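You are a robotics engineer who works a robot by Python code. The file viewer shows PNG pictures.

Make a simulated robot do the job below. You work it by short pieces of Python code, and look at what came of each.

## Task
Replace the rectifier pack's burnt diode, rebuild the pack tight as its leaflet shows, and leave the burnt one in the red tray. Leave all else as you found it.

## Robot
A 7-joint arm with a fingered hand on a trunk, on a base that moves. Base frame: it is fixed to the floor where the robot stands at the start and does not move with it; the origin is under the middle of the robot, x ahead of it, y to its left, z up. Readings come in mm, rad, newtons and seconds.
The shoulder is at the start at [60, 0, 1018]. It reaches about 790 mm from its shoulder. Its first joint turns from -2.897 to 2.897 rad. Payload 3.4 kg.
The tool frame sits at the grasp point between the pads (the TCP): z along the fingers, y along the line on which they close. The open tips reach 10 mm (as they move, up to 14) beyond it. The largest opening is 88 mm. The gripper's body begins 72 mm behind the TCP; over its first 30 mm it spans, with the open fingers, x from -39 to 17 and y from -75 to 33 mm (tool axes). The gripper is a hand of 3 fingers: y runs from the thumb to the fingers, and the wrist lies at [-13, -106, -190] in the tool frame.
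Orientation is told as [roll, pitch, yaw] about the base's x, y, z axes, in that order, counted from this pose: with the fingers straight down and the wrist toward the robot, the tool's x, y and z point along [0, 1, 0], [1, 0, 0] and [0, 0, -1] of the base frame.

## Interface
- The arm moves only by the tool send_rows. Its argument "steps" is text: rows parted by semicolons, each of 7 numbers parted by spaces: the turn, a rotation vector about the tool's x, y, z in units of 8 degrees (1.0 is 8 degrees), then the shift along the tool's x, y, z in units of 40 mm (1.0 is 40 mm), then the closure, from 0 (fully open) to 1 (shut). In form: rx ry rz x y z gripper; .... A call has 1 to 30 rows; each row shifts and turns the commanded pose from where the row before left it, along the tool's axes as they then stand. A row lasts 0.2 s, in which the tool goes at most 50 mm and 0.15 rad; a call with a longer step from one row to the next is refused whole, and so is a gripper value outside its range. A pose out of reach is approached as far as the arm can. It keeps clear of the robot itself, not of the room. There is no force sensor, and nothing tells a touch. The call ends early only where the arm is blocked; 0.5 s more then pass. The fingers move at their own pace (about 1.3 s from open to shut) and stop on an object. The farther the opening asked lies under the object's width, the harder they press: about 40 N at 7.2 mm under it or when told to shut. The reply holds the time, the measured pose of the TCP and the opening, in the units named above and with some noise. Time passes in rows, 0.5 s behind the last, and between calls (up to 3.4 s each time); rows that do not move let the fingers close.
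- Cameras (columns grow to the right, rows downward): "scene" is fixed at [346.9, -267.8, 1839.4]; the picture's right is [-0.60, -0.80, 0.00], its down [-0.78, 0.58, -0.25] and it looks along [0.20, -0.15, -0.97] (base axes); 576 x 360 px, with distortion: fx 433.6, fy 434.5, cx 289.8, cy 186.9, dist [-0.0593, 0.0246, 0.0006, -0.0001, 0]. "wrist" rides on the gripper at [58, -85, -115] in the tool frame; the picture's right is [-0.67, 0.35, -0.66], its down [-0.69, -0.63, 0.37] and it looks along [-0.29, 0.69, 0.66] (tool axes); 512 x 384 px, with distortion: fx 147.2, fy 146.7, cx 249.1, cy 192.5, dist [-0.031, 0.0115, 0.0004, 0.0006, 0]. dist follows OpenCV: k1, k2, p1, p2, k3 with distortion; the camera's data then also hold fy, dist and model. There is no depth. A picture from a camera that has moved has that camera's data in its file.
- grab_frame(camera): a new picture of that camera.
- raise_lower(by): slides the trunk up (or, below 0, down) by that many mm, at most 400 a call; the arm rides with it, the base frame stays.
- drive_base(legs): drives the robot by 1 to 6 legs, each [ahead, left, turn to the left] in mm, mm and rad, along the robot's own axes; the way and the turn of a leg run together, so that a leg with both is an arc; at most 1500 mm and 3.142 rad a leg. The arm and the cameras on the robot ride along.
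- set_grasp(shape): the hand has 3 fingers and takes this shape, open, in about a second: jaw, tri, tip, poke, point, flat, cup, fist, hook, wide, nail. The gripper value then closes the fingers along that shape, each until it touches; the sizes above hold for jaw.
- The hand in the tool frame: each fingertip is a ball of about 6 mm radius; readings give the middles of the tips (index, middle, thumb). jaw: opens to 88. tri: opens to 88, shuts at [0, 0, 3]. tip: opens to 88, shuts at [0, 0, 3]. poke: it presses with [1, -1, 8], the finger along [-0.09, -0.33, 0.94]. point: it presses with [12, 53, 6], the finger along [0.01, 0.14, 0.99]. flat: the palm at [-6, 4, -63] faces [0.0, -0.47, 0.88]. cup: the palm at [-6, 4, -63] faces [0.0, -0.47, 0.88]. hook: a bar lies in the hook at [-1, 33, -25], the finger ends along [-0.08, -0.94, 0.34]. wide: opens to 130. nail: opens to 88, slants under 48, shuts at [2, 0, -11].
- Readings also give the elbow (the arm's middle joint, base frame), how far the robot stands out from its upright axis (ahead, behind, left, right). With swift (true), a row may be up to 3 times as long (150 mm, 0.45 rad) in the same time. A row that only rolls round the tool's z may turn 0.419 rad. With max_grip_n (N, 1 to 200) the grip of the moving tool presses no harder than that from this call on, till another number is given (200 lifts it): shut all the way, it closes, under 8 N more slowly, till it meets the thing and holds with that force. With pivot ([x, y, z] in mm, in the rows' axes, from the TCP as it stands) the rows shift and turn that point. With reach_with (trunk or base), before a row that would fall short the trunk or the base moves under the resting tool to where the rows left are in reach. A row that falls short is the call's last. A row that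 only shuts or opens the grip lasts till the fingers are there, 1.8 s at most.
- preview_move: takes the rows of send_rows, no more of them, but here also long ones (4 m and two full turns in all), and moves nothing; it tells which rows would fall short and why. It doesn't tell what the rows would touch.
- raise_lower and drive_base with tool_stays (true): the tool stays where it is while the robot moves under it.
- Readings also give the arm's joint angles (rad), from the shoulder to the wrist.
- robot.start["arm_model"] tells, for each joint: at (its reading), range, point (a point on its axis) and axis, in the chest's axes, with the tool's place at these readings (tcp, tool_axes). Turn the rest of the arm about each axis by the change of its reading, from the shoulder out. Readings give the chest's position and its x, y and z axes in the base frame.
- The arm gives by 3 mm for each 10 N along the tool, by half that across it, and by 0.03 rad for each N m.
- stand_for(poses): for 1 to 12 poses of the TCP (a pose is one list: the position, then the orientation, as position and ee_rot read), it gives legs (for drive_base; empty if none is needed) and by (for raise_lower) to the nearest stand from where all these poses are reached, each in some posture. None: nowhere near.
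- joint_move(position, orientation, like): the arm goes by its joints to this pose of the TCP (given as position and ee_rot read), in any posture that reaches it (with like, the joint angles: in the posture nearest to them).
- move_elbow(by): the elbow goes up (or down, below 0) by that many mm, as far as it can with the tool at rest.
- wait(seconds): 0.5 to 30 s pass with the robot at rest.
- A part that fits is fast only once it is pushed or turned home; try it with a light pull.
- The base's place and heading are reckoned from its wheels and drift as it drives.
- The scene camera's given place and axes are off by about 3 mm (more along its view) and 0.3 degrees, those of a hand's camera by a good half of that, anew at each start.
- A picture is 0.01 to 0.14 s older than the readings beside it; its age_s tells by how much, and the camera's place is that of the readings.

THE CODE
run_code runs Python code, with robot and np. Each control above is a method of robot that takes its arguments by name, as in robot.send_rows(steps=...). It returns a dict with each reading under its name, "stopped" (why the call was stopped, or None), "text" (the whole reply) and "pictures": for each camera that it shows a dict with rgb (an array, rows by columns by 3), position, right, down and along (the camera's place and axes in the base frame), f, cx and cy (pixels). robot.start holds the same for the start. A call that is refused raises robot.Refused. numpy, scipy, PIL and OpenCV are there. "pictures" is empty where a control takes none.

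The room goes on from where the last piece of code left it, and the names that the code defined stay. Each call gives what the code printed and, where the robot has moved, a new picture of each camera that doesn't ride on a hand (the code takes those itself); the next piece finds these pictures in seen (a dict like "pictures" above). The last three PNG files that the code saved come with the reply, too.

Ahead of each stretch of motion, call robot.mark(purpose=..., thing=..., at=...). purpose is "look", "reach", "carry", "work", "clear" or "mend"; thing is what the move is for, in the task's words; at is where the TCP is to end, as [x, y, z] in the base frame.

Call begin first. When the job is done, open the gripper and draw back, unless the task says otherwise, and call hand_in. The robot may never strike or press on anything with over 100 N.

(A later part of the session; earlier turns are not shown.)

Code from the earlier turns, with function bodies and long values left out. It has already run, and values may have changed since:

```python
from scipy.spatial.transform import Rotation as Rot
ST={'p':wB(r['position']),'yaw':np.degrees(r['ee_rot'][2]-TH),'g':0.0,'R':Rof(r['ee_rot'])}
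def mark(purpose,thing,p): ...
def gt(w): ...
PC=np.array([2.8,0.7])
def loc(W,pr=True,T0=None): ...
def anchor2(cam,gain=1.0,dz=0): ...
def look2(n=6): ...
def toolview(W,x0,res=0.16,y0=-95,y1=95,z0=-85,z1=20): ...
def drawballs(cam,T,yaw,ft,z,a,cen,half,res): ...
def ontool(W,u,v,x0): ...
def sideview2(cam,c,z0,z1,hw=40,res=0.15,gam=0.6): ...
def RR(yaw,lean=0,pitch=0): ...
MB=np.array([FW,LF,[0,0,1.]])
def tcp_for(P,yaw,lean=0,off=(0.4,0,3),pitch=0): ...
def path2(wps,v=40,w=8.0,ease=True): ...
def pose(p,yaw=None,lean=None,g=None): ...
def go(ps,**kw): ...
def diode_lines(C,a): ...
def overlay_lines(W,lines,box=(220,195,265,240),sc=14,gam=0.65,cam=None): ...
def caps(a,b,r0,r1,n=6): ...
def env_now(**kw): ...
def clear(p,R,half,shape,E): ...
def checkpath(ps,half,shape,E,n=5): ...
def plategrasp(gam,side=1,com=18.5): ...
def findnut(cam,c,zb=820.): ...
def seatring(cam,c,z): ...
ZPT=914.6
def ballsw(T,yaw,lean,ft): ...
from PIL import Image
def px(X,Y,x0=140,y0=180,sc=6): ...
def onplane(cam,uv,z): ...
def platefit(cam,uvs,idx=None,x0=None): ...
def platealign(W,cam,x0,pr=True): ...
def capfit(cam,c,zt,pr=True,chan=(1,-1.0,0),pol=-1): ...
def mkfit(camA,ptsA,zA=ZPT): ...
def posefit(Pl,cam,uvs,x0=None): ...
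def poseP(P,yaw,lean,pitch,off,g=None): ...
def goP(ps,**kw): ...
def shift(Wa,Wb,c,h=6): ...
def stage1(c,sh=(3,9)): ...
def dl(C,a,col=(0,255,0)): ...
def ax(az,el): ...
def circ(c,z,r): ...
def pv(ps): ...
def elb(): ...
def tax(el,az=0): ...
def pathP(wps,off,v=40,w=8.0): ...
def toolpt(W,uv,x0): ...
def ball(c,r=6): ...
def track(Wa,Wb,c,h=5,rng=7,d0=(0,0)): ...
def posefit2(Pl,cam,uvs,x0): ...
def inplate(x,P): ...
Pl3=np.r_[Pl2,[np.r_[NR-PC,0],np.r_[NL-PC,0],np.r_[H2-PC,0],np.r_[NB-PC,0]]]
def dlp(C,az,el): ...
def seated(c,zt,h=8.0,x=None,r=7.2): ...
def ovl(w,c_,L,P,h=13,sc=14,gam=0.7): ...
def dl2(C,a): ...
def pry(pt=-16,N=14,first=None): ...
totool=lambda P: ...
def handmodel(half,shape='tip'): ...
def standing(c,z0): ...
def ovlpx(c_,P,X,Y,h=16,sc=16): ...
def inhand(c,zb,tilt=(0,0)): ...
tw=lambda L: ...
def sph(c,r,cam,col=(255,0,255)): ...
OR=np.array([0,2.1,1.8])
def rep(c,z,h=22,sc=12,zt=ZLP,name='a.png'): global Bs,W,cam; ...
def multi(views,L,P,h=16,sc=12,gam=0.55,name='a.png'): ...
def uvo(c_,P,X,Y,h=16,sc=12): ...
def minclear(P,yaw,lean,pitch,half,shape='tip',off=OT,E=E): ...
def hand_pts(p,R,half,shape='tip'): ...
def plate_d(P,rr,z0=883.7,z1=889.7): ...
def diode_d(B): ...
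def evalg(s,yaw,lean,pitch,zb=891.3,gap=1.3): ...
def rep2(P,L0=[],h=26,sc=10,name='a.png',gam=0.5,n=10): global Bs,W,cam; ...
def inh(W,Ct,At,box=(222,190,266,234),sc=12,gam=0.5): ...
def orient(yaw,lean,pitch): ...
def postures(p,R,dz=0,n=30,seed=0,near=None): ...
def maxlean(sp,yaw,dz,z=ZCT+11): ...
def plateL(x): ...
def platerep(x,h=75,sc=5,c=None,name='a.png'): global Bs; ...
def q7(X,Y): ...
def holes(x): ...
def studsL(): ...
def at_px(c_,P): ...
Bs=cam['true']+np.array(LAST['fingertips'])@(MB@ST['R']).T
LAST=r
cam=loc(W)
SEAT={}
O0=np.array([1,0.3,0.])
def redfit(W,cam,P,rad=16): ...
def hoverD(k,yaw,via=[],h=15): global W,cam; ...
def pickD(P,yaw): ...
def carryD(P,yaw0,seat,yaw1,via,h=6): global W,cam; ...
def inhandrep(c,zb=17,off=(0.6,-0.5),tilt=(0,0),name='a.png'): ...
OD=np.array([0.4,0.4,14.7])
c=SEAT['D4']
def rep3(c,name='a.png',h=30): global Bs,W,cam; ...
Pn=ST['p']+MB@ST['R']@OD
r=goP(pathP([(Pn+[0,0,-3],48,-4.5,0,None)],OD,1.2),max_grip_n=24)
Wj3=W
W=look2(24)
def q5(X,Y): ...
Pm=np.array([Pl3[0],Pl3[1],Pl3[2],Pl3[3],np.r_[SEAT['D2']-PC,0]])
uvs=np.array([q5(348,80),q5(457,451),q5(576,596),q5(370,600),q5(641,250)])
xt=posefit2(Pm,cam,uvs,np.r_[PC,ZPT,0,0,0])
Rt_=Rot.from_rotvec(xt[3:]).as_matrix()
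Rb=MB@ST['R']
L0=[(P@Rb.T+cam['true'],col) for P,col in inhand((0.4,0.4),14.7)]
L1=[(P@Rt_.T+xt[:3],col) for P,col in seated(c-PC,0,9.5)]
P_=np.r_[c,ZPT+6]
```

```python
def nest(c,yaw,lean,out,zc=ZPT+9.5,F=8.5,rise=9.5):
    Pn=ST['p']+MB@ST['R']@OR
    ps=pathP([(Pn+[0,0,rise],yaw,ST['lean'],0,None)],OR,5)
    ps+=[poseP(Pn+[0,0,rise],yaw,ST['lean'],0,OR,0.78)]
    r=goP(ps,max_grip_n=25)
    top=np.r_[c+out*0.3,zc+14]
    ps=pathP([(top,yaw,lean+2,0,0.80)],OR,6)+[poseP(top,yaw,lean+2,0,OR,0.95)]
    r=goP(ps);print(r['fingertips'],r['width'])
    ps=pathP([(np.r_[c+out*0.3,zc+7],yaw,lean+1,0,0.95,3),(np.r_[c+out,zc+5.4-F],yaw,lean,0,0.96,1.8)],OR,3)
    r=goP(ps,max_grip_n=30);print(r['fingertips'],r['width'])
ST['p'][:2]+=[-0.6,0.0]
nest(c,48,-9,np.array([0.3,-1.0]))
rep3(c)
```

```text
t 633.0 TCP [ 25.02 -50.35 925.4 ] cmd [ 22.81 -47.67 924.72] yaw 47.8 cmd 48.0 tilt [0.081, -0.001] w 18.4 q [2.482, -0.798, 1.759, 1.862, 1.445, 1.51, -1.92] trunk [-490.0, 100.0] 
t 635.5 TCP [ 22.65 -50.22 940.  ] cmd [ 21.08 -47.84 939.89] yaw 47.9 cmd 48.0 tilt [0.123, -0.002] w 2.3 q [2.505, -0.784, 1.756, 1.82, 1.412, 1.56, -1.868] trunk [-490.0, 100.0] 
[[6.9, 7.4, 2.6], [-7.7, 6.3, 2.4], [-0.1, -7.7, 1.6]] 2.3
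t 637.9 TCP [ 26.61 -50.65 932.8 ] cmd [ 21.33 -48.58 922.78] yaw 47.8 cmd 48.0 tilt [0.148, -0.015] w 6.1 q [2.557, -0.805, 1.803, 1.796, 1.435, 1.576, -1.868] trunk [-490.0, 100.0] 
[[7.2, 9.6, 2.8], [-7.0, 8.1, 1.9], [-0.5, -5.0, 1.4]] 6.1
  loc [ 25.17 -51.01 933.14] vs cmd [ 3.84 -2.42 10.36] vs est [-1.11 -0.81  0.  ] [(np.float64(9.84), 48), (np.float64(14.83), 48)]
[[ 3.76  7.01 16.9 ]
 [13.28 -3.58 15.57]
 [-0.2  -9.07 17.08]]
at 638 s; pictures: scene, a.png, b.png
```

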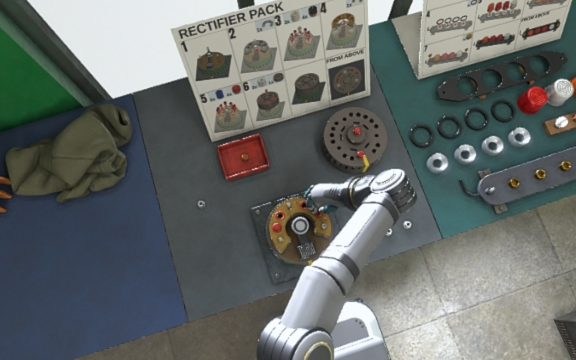

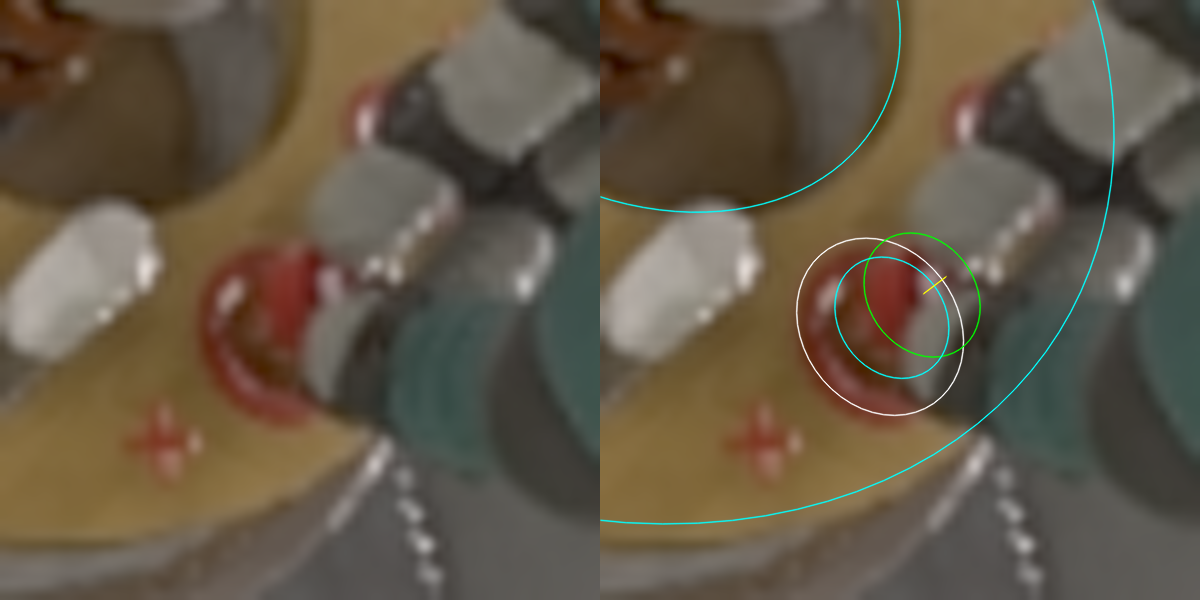

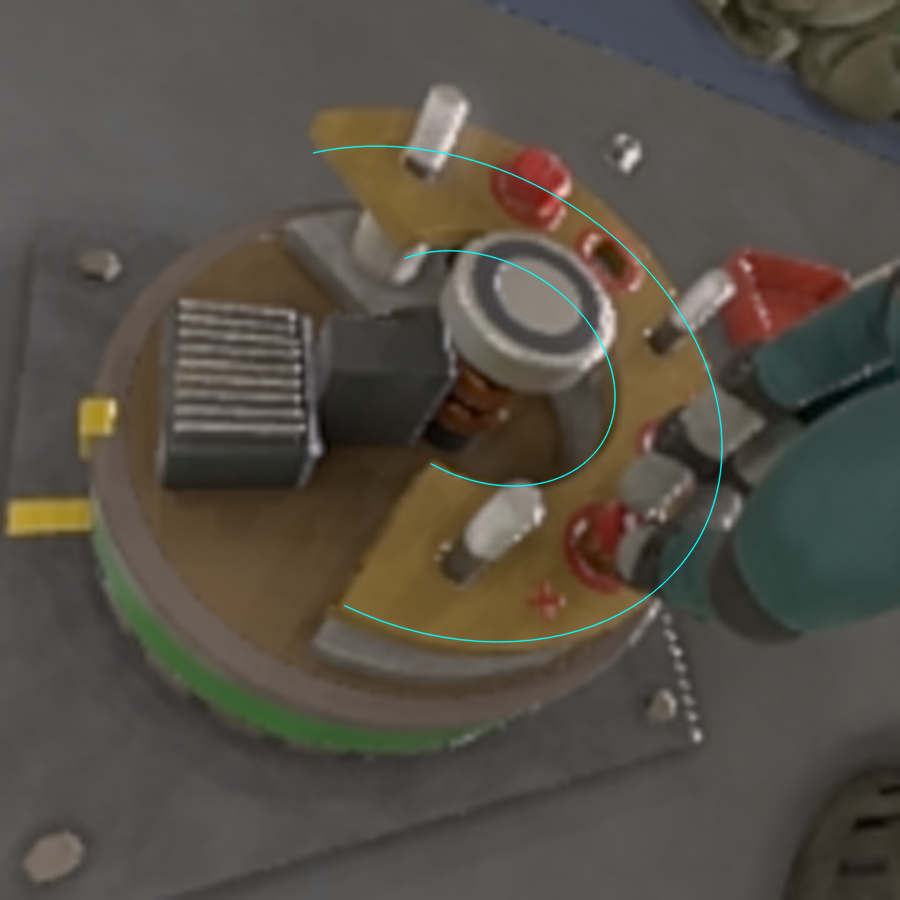

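```python
Wj4=W;camj4=cam
mark('mend','red diode',np.r_[c,930])
Pn=ST['p']+MB@ST['R']@OR
ps=pathP([(Pn+[-1.2,0.3,5.5],48,-8,0,None,2.5),(Pn+[-3.6,0.4,4.5],48,-8,0,None,1.0),(Pn+[-4.2,0.5,1.5],48,-8,0,None,1.0)],OR,2)
r=goP(ps);print(r['fingertips'],r['width'])
rep3(c)
```

```text
t 640.5 TCP [ 21.31 -49.42 930.4 ] cmd [ 17.11 -48.06 924.28] yaw 48.0 cmd 48.0 tilt [0.137, -0.009] w 5.6 q [2.527, -0.792, 1.785, 1.826, 1.424, 1.56, -1.883] trunk [-490.0, 100.0] 
[[7.1, 7.0, 3.2], [-8.4, 5.0, 0.2], [-0.8, -3.8, 1.4]] 5.6
  loc [ 21.25 -48.52 930.76] vs cmd [ 4.14 -0.46  6.48] vs est [0.01 1.21 0.  ] [(np.float64(9.65), 48), (np.float64(14.63), 48)]
[[-1.85  7.52 13.98]
 [ 8.53 -4.52 14.79]
 [-3.08 -5.91 14.66]]
at 641 s; pictures: scene, a.png, b.png
```

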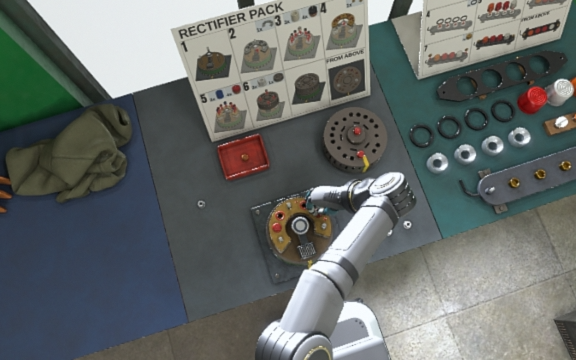

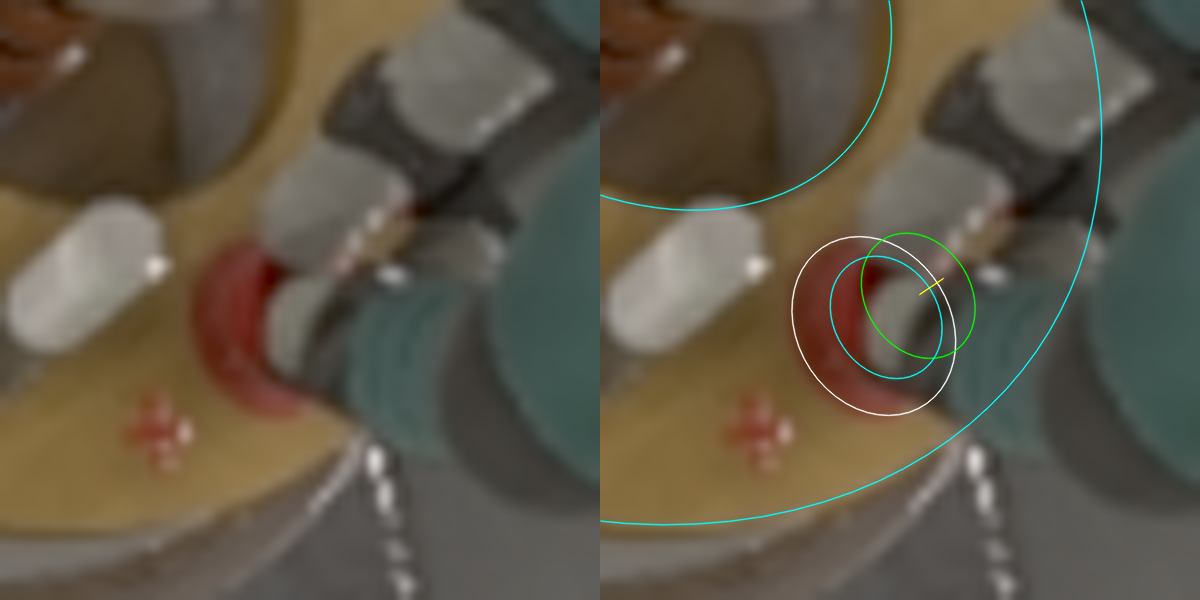

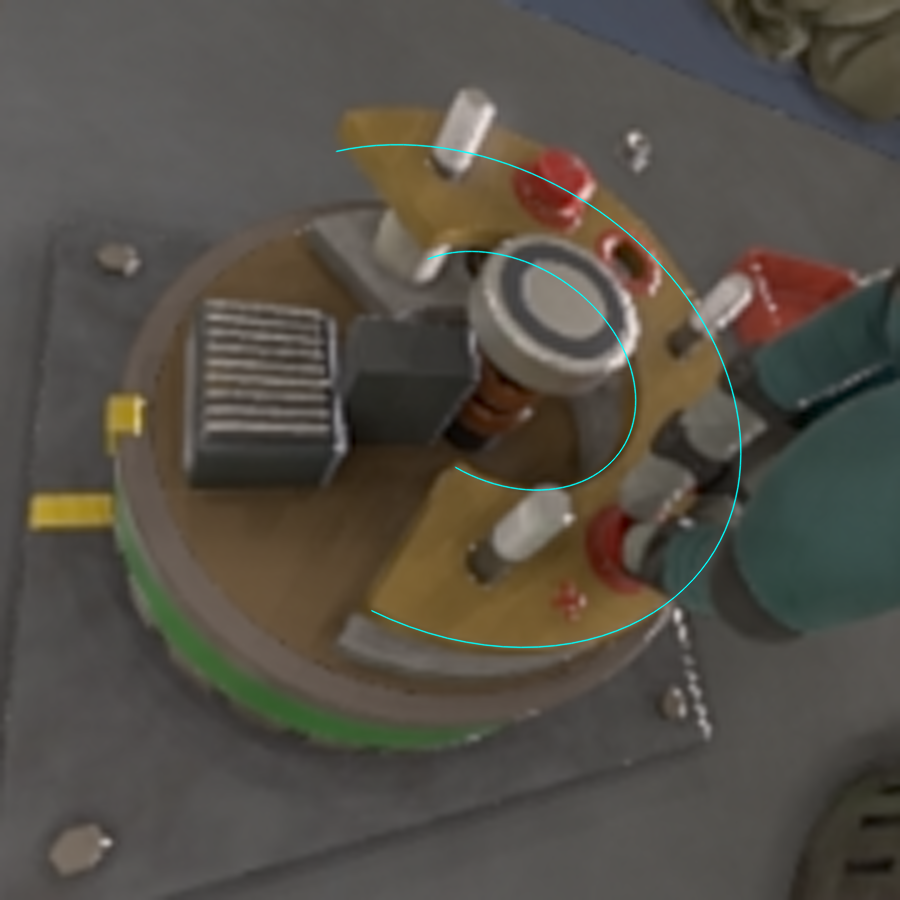

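```python
mark('work','red diode',np.r_[c,929])
Pn=ST['p']+MB@ST['R']@OR
r=goP(pathP([(Pn+[1.5,-0.3,-3],48,-8,0,None)],OR,1.2));print(r['fingertips'],r['width'])
mark('clear','red diode',np.r_[c+[10,-12],955])
ps=pathP([(Pn+[2.5,-0.5,8],48,-7,0,0.93,3.5),(Pn+[4,-2,20],46,-4,0,0.8),(Pn+[16,-14,36],40,0,0,0.7)],OR,9)
r=goP(ps)
W=look2(12);cam=loc(W);Wj5=W;camj5=cam
def seatrep(names,name='a.png',h=15,sc=14):
    top=np.hstack([ovl(W,cam,[],np.r_[cc,ZPT+5],h=h,sc=sc,gam=0.7) for cc in names]);bot=np.hstack([ovl(W,cam,seated(cc,ZPT,9.5),np.r_[cc,ZPT+5],h=h,sc=sc,gam=0.7) for cc in names])
    Image.fromarray(np.vstack([top,bot])).save(name)
    Image.fromarray(overlay_lines(W,plateL(np.r_[PC,ZPT,0,0,0])[-2:],(100,100,280,280),5,0.7,cam)).save('b.png')
SEAT['D1']=PC+[13.5,48.6]
seatrep([SEAT['D4'],SEAT['D1']])
```

```text
t 641.6 TCP [ 20.73 -50.78 929.4 ] cmd [ 18.61 -48.36 921.28] yaw 48.0 cmd 48.0 tilt [0.14, -0.009] w 5.9 q [2.536, -0.798, 1.792, 1.819, 1.426, 1.564, -1.881] trunk [-490.0, 100.0] 
[[6.8, 6.7, 1.8], [-8.5, 3.4, 0.5], [-0.8, -3.8, 1.4]] 5.9
t 643.9 TCP [ 33.33 -63.03 959.3 ] cmd [ 32.72 -61.68 960.3 ] yaw 40.0 cmd 40.0 tilt [-0.001, -0.003] w 23.2 q [2.379, -0.761, 1.62, 1.878, 1.443, 1.433, -1.81] trunk [-490.0, 100.0] 
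  loc [ 33.7  -62.29 959.69] vs cmd [ 0.98 -0.6  -0.61] vs est [0.12 0.97 0.  ] [(np.float64(9.69), 48), (np.float64(14.61), 48)]
at 644 s; pictures: scene, a.png, b.png
```

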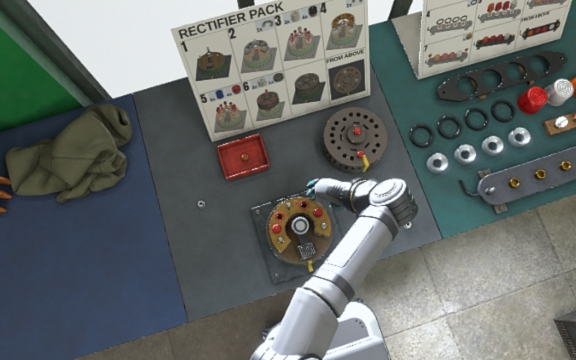

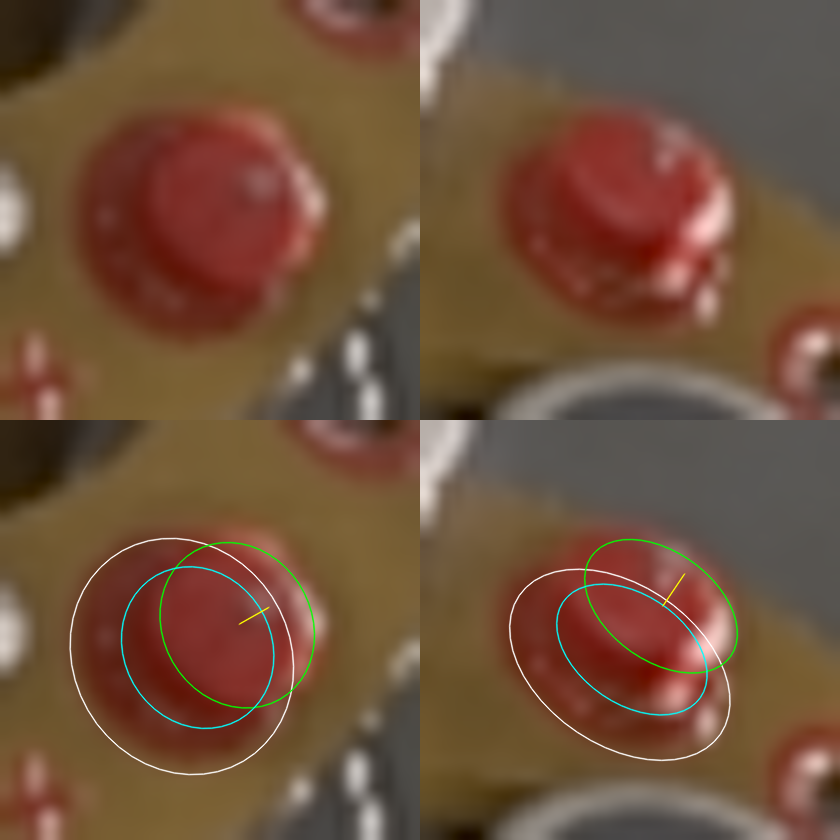

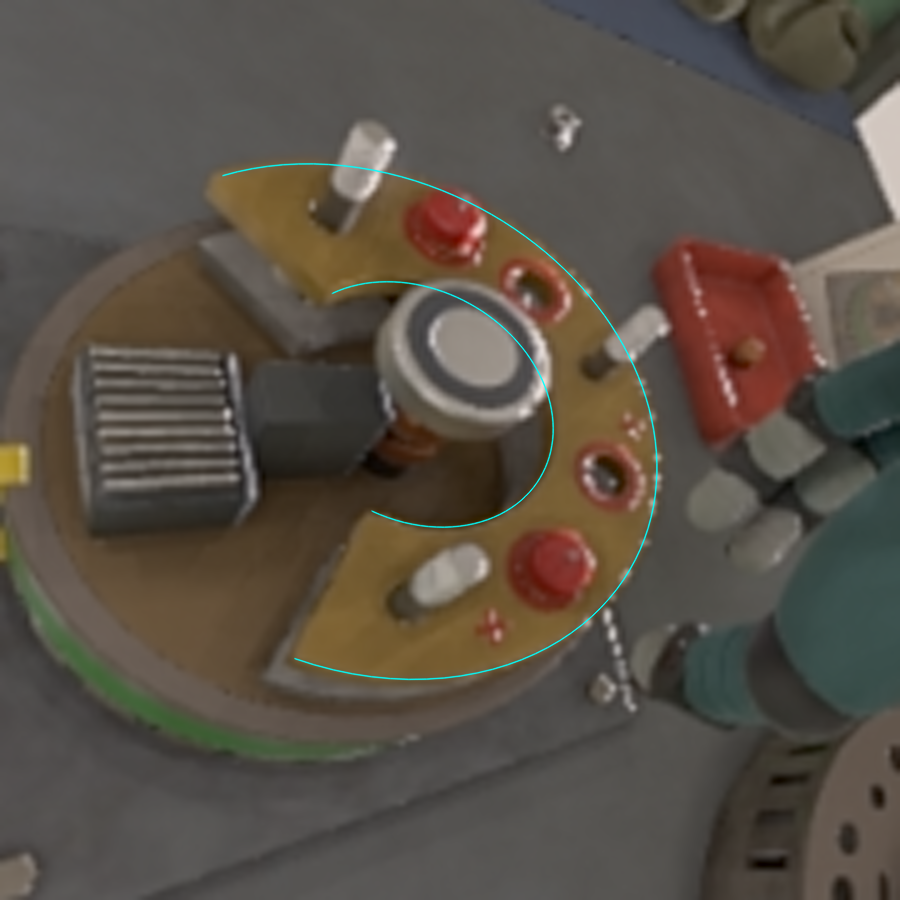

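```python
def remeasure(*names):
    for n in names:
        f=seatring(cam,SEAT[n],ZPT);print(n,f[0]-PC,'moved',f[0]-SEAT[n],f[1:]);SEAT[n]=f[0]
remeasure('D3','D2')
anchor2(cam)
Pd=hoverD('3',2,via=[(np.array([90,-135,948]),20,0,0,0.7)])
```

```text
D3 [ 45.21 -22.05] moved [0.3  1.35] (np.float64(11.19078043162523), np.float64(0.1951894707464641), 40)
D2 [36.62 35.45] moved [-0.58  0.91] (np.float64(11.100915136057731), np.float64(0.14920943894857341), 36)
t 646.1 TCP [ 127.36 -187.83  903.5 ] cmd [ 126.26 -186.56  904.3 ] yaw 2.1 cmd 2.0 tilt [0.0, 0.0] w 23.0 q [2.787, -1.045, 1.829, 1.539, 1.66, 1.117, -1.299] trunk [-490.0, 100.0] 
[ 0.82 -0.63 -0.34] [[6.9, 17.4, 2.9], [-7.3, 19.7, 4.6], [0.2, -19.7, 2.6]]
fit [-49.2    8.31] moved [ 2.08 -0.84  0.  ] 1.0778749
at 646 s; pictures: scene, a.png
```

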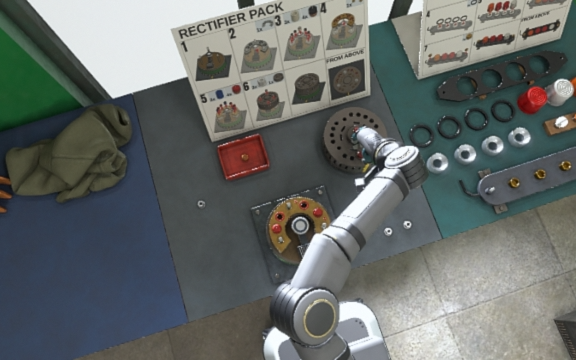

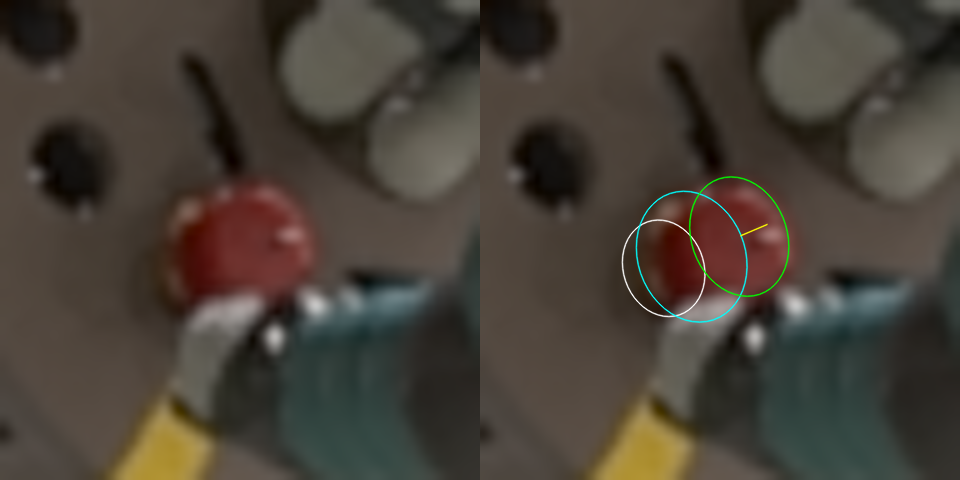

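```python
def pickD(P,yaw,hh=16.7):
    ST['p']=W['est'].copy()
    ps=pathP([(P+[0,0,hh],yaw,0,0,0.76)],O0,5)
    r=goP(ps+[poseP(P+[0,0,hh],yaw,0,0,O0,gt(5))],max_grip_n=7);print(r['fingertips'],r['width'])
    w=look2(8);print('pick est',w['est']-w['cmd'],'TCP over base',w['est'][2]-P[2]);return w['est'][2]-P[2]
zb=pickD(Pd+[0,-0.9,0],2)
carryD(Pd,2,'D3',20,[(np.array([108,-140,940]),8,0,0,None),(np.r_[SEAT['D3']+[16,-20],952],17,0,0,None)])
inhandrep(SEAT['D3'],zb=zb,off=(0.4,0.4));Wk1=W;camk1=cam
```

```text
t 648.1 TCP [ 128.63 -188.77  891.3 ] cmd [ 128.34 -188.3   891.  ] yaw 2.1 cmd 2.0 tilt [0.0, 0.0] w 10.2 q [2.801, -1.065, 1.854, 1.539, 1.682, 1.1, -1.318] trunk [-490.0, 100.0] 
[[7.2, 12.1, 2.5], [-6.4, 9.9, 2.6], [0.4, -9.5, 2.4]] 10.2
pick est [ 0.22 -0.48  0.4 ] TCP over base 17.10408816353379
  clearance [(('index', 'studB'), 11.4, 11), (('thumb', 'bearing'), 16.6, 11), (('middle', 'studB'), 27.4, 11), (('thumb', 'shaft'), 28.5, 11), (('thumb', 'studB'), 30.1, 11)]
t 651.4 TCP [ 46.96 -22.65 937.6 ] cmd [ 48.07 -22.39 937.6 ] yaw 20.1 cmd 20.0 tilt [-0.001, 0.001] w 8.9 q [2.093, -0.836, 1.534, 2.033, 1.553, 1.152, -1.48] trunk [-490.0, 100.0] 
[[6.9, 11.6, 4.2], [-7.6, 9.4, 3.0], [0.4, -9.5, 2.4]] 8.9
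  loc [ 47.45 -21.47 937.78] vs cmd [-0.62  0.92  0.18] vs est [-0.03  0.6   0.  ] [(np.float64(9.68), 48), (np.float64(14.69), 48)]
foot - seat [-0.32  0.39  6.08]
at 651 s; pictures: scene, a.png
```

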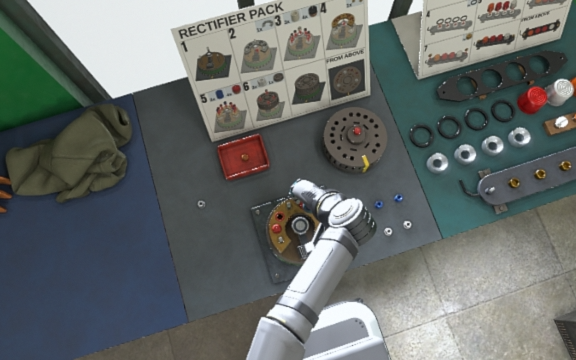

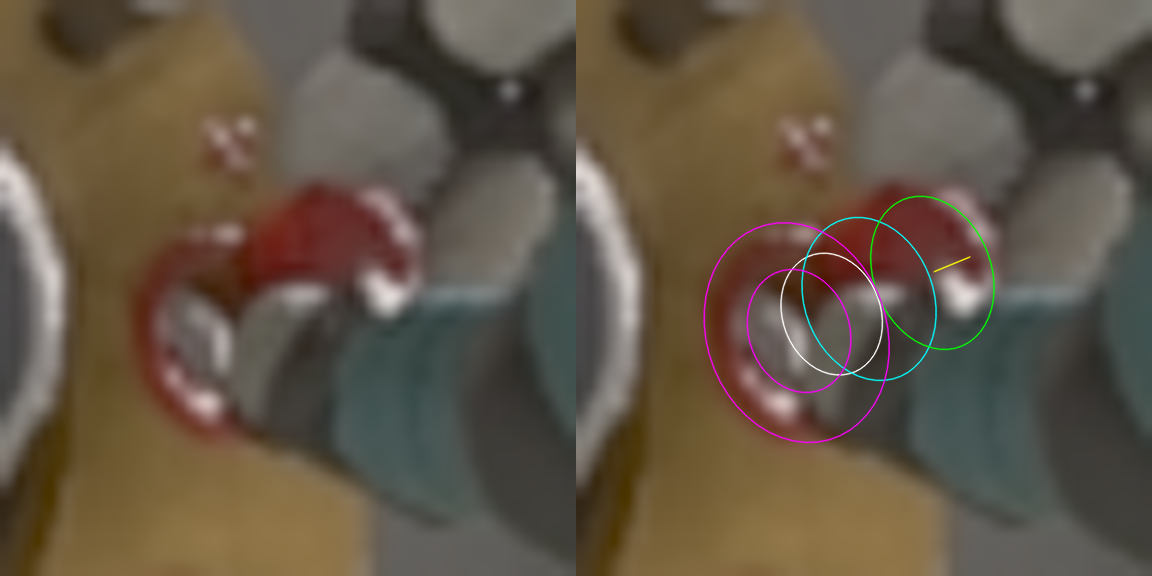

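```python
anchor2(cam)
OD=np.array([0.8,0.9,zb]);c=SEAT['D3']
mark('work','red diode',np.r_[c,924])
r=goP(pathP([(np.r_[c,ZPT+1.5],20,0,0,None,3),(np.r_[c,ZPT-4],20,-1,0.4,None,1.8)],OD,3));print(r['fingertips'],r['width'])
r=goP(pathP([(np.r_[c+[-0.4,0.2],ZPT-8],20,-4.5,2,None),(np.r_[c+[-0.8,0.5],ZPT-13],20,-4.5,2,None)],OD,1.8),max_grip_n=18);print(r['fingertips'],r['width'])
rep3(c)
```

```text
t 652.9 TCP [ 49.45 -24.33 928.7 ] cmd [ 47.65 -22.65 927.69] yaw 20.0 cmd 20.0 tilt [0.013, 0.009] w 9.9 q [2.122, -0.838, 1.571, 2.032, 1.564, 1.148, -1.489] trunk [-490.0, 100.0] 
[[6.8, 11.2, 2.4], [-8.0, 9.2, 2.2], [0.4, -9.5, 2.4]] 9.9
t 654.5 TCP [ 49.42 -24.55 924.  ] cmd [ 47.66 -22.97 918.61] yaw 20.3 cmd 20.0 tilt [0.079, 0.029] w 7.8 q [2.203, -0.846, 1.618, 1.984, 1.555, 1.213, -1.461] trunk [-490.0, 100.0] 
[[7.8, 10.3, 3.2], [-7.4, 8.4, 2.1], [-0.8, -8.2, 1.4]] 7.8
  loc [ 47.93 -23.91 924.26] vs cmd [ 0.27 -0.94  5.65] vs est [-1.36  0.42  0.  ] [(np.float64(9.64), 48), (np.float64(14.62), 48)]
[[ 6.74  8.5   6.73]
 [10.2  -6.46  6.7 ]
 [-7.58 -6.04  8.49]]
at 654 s; pictures: scene, a.png, b.png
```

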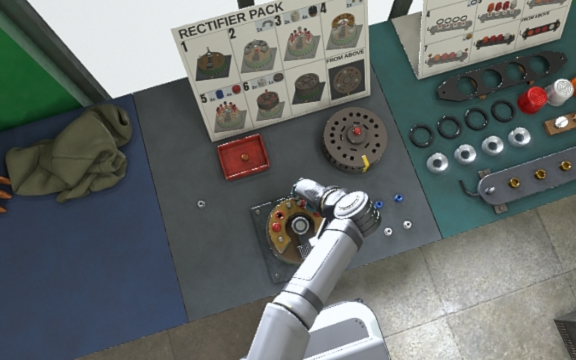

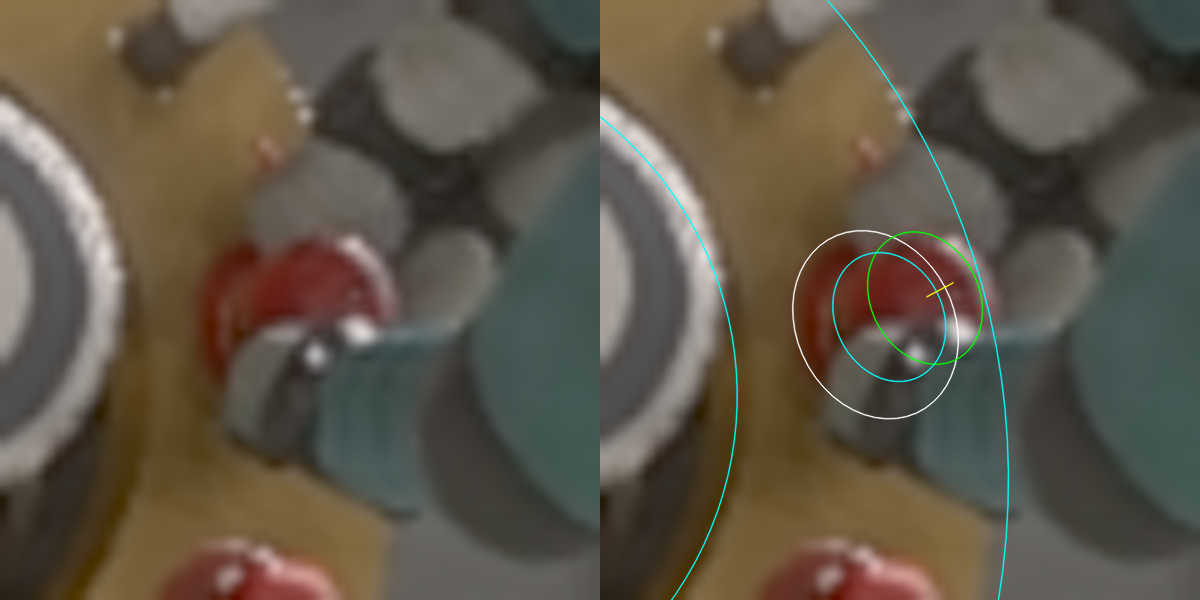

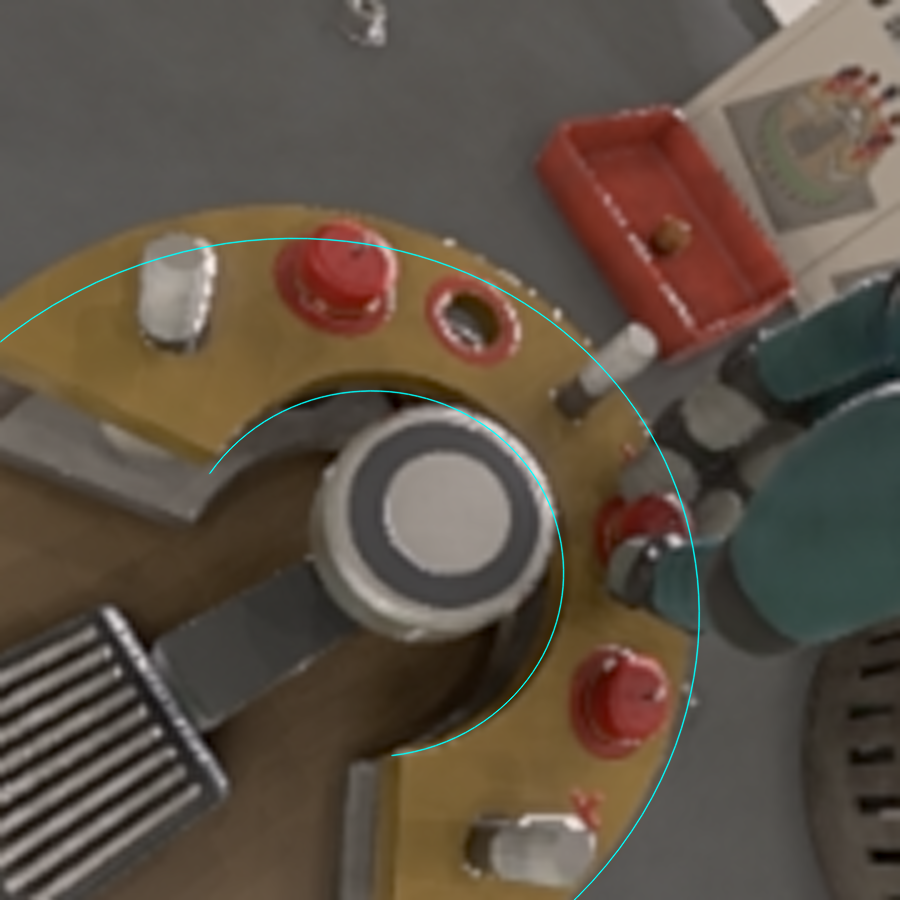

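```python
Wk2=W;camk2=cam
bx=(226,200,262,236)
Image.fromarray(np.vstack([np.hstack([overlay_lines(w,[],bx,14,0.55) for w in(Wk1,Wk2,Wj3)]),np.hstack([overlay_lines(w,inhand((0.8,0.9),z_),bx,14,0.55) for w,z_ in((Wk1,17),(Wk2,17),(Wj3,14.7))])])).save('a.png')
```

```text
at 654 s; pictures: a.png
```

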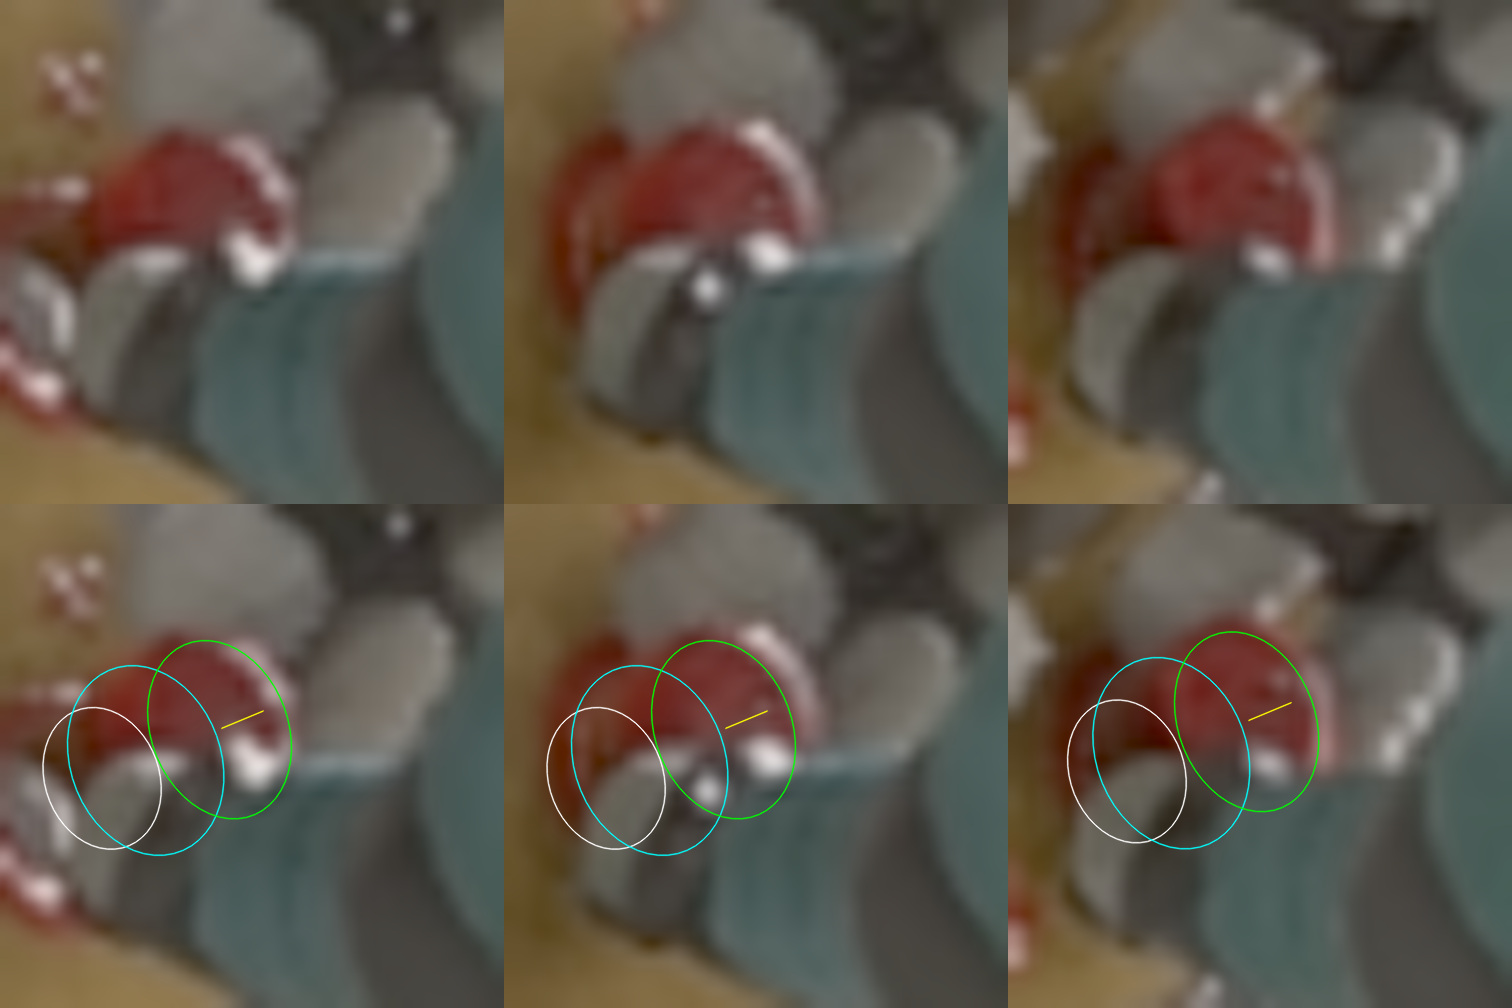

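```python
def nestup(c,yaw,lean,rise=6):
    global W,cam
    Pn=ST['p']+MB@ST['R']@OR
    ps=pathP([(Pn+[0,0,rise],yaw,ST['lean'],ST['pitch'],None)],OR,5)
    ps+=[poseP(Pn+[0,0,rise],yaw,ST['lean'],ST['pitch'],OR,0.78)]
    r=goP(ps,max_grip_n=25)
    top=np.r_[c,ZPT+23]
    ps=pathP([(top,yaw,lean,0,0.80)],OR,6)+[poseP(top,yaw,lean,0,OR,0.95)]
    r=goP(ps);print(r['fingertips'],r['width'])
    rep3(c)
nestup(c,20,-7)
```

```text
t 656.4 TCP [ 46.85 -23.85 924.5 ] cmd [ 47.66 -22.97 924.61] yaw 20.4 cmd 20.0 tilt [0.08, 0.035] w 23.8 q [2.197, -0.845, 1.613, 1.986, 1.548, 1.215, -1.456] trunk [-490.0, 100.0] 
t 659.2 TCP [ 46.98 -23.91 937.6 ] cmd [ 46.11 -22.27 939.39] yaw 20.0 cmd 20.0 tilt [0.122, 0.0] w 5.9 q [2.201, -0.805, 1.597, 1.988, 1.545, 1.244, -1.443] trunk [-490.0, 100.0] 
[[8.5, 8.3, 3.5], [-7.6, 7.1, 3.1], [0.4, -8.5, 2.2]] 5.9
  loc [ 46.2  -22.36 938.48] vs cmd [ 0.09 -0.09 -0.91] vs est [-0.81  0.93  0.  ] [(np.float64(9.62), 48), (np.float64(14.63), 48)]
[[  2.96  10.16  21.44]
 [  7.32  -5.32  19.87]
 [-10.02  -3.29  21.74]]
at 659 s; pictures: scene, a.png, b.png
```

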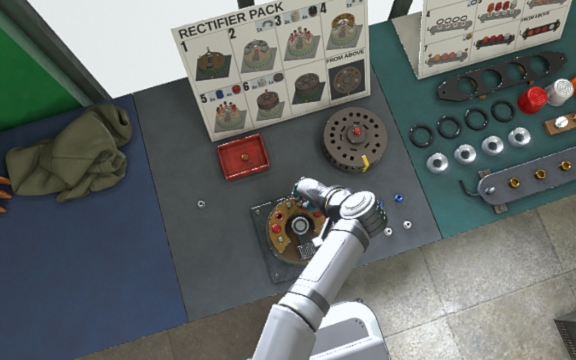

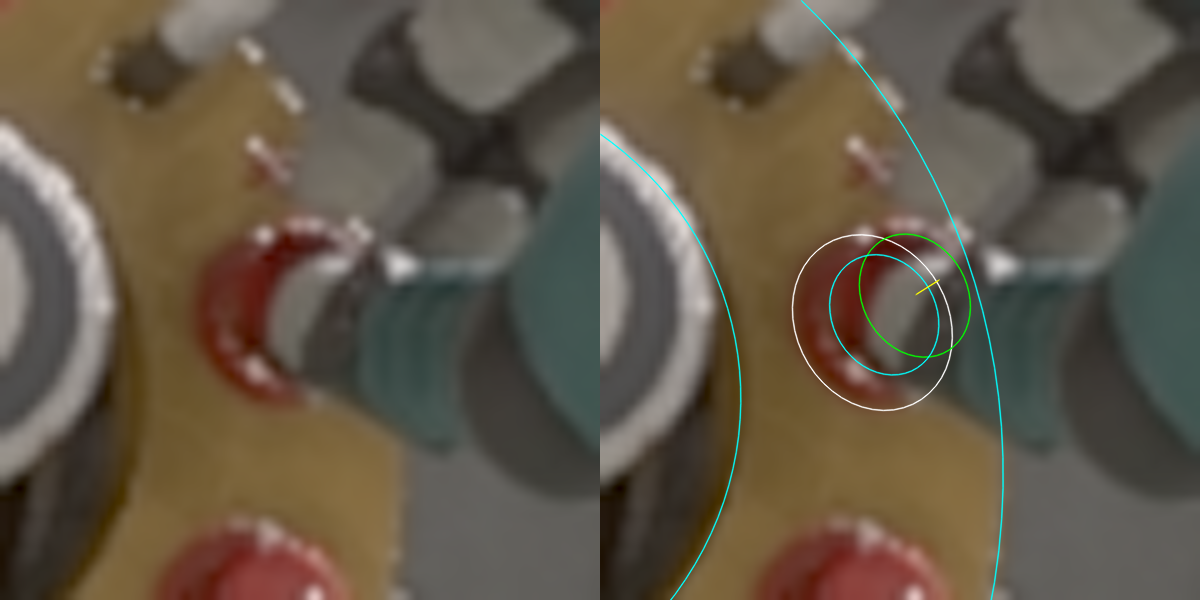

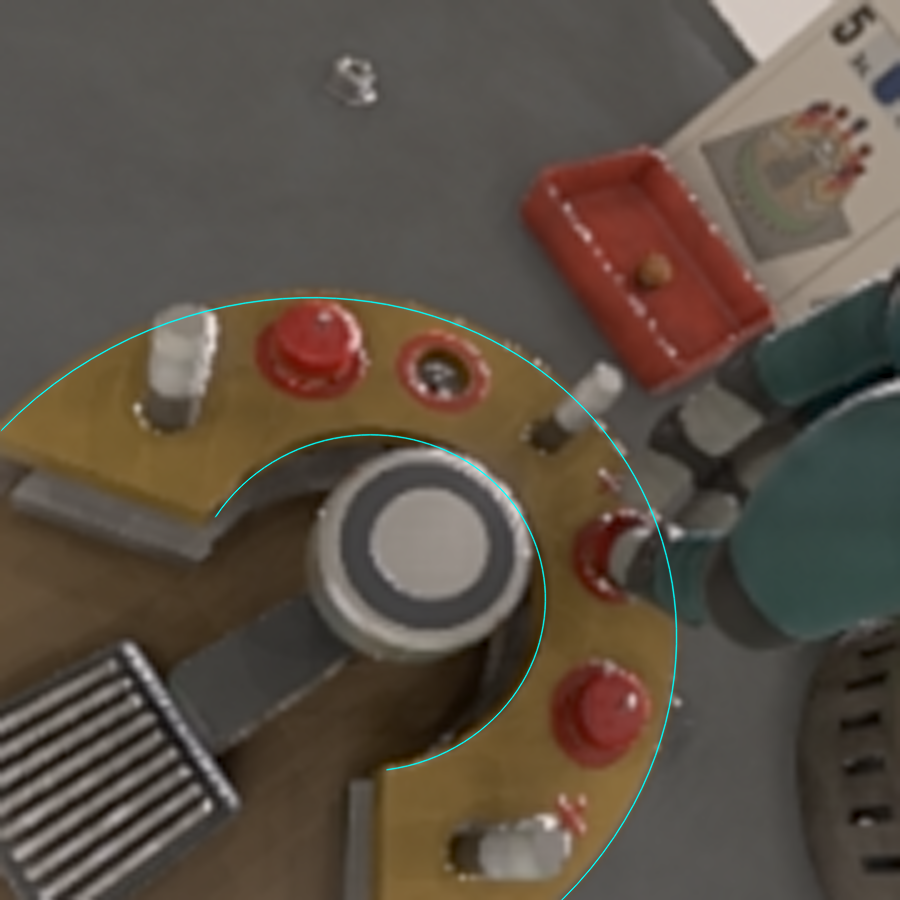

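```python
anchor2(cam)
ORm=np.array(LAST['fingertips']).mean(0);print(ORm)
ps=pathP([(np.r_[c+[0.2,0.4],ZPT+16.5],20,-7,0,0.955,2.5),(np.r_[c+[0.0,0.2],ZPT+5],20,-8,0,0.965,1.8)],ORm,2.5)
r=goP(ps,max_grip_n=30);print(r['fingertips'],r['width'])
rep3(c)
```

```text
[0.43 2.3  2.93]
t 661.5 TCP [ 47.08 -24.51 932.1 ] cmd [ 46.13 -22.72 922.44] yaw 19.8 cmd 20.0 tilt [0.137, -0.01] w 3.5 q [2.229, -0.803, 1.63, 1.993, 1.569, 1.241, -1.464] trunk [-490.0, 100.0] 
[[6.9, 5.8, 2.8], [-8.2, 4.6, 2.3], [-0.5, -3.3, 0.8]] 3.5
  loc [ 46.21 -23.16 932.4 ] vs cmd [ 0.08 -0.44  9.96] vs est [-0.33  1.43  0.  ] [(np.float64(9.7), 48), (np.float64(14.67), 48)]
[[ 1.18  6.96 15.99]
 [ 5.19 -7.57 14.38]
 [-4.77 -3.3  16.94]]
at 662 s; pictures: scene, a.png, b.png
```

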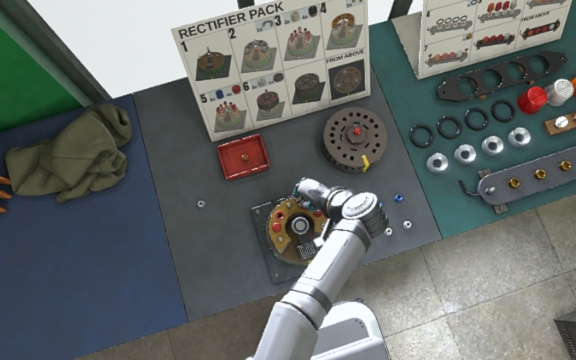

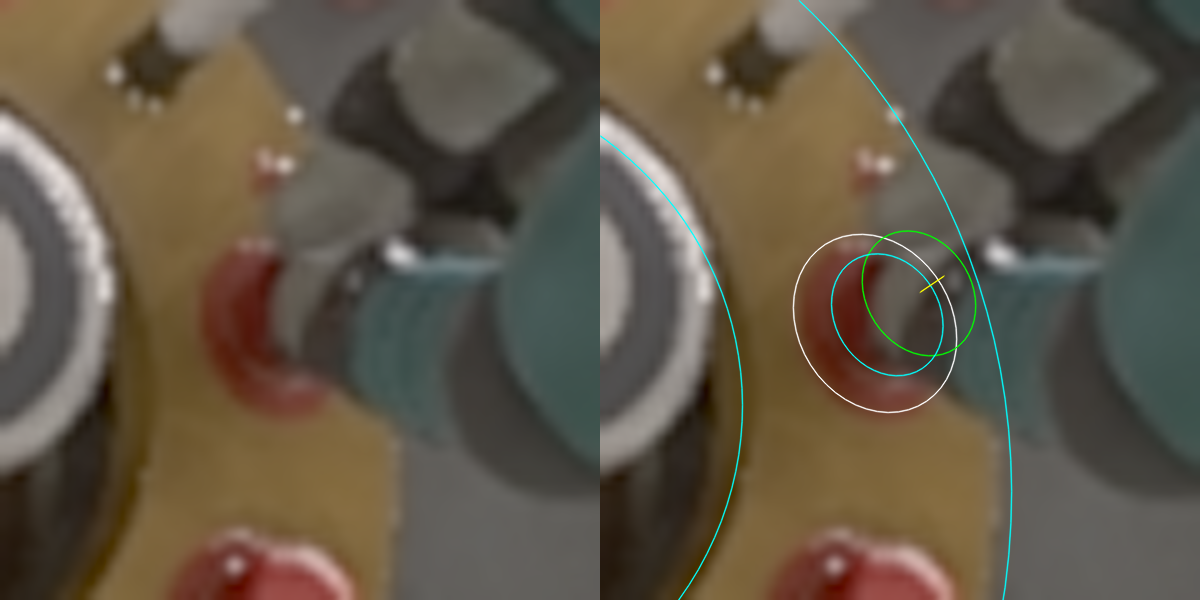

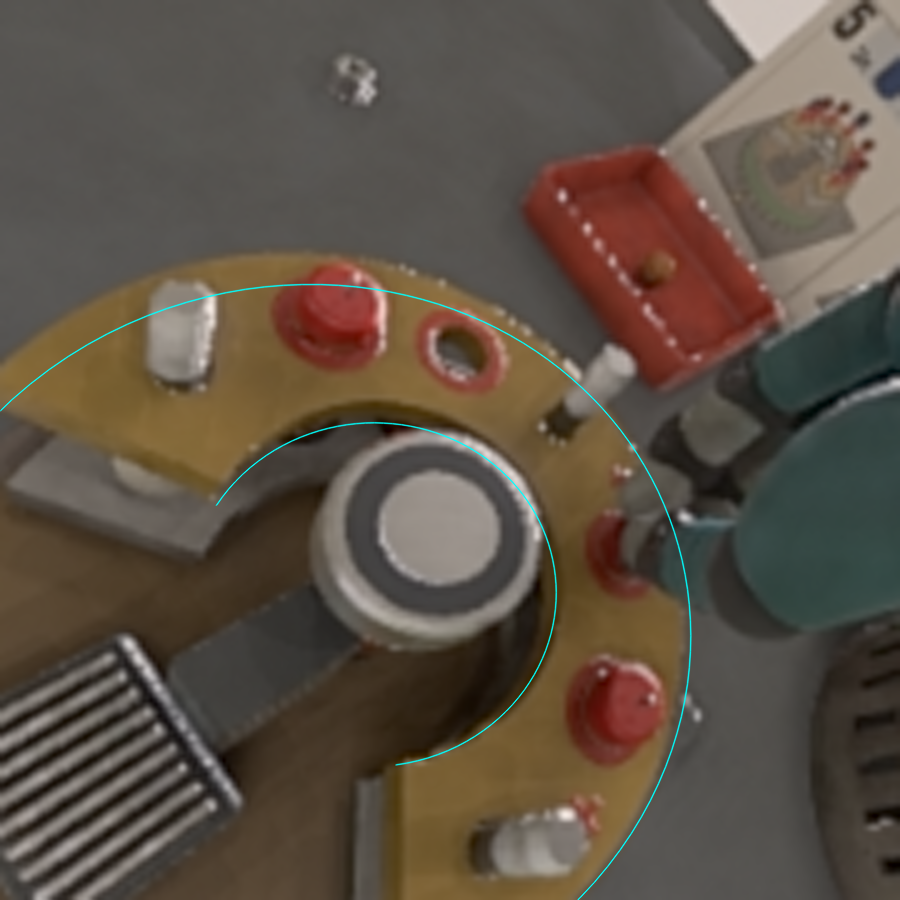

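```python
mark('clear','red diode',np.r_[c+[16,-14],958])
Pn=ST['p']+MB@ST['R']@ORm
ps=pathP([(Pn+[0.3,-0.3,10],20,-7,0,0.93,3.5),(Pn+[3,-2,22],20,-4,0,0.8),(Pn+[22,-14,36],18,0,0,0.7)],ORm,9)
r=goP(ps)
W=look2(16);cam=loc(W);Wk5=W;camk5=cam
seatrep([SEAT['D3'],SEAT['D4']+[0.3,1],SEAT['D1']])
```

```text
t 663.7 TCP [ 68.85 -39.09 958.7 ] cmd [ 67.95 -36.27 958.53] yaw 18.1 cmd 18.0 tilt [0.0, 0.0] w 25.4 q [2.183, -0.845, 1.541, 1.908, 1.515, 1.19, -1.389] trunk [-490.0, 100.0] 
  loc [ 67.67 -36.11 959.82] vs cmd [-0.29  0.17  1.28] vs est [-1.1   1.64  0.  ] [(np.float64(9.7), 48), (np.float64(14.88), 48)]
at 664 s; pictures: scene, a.png, b.png
```

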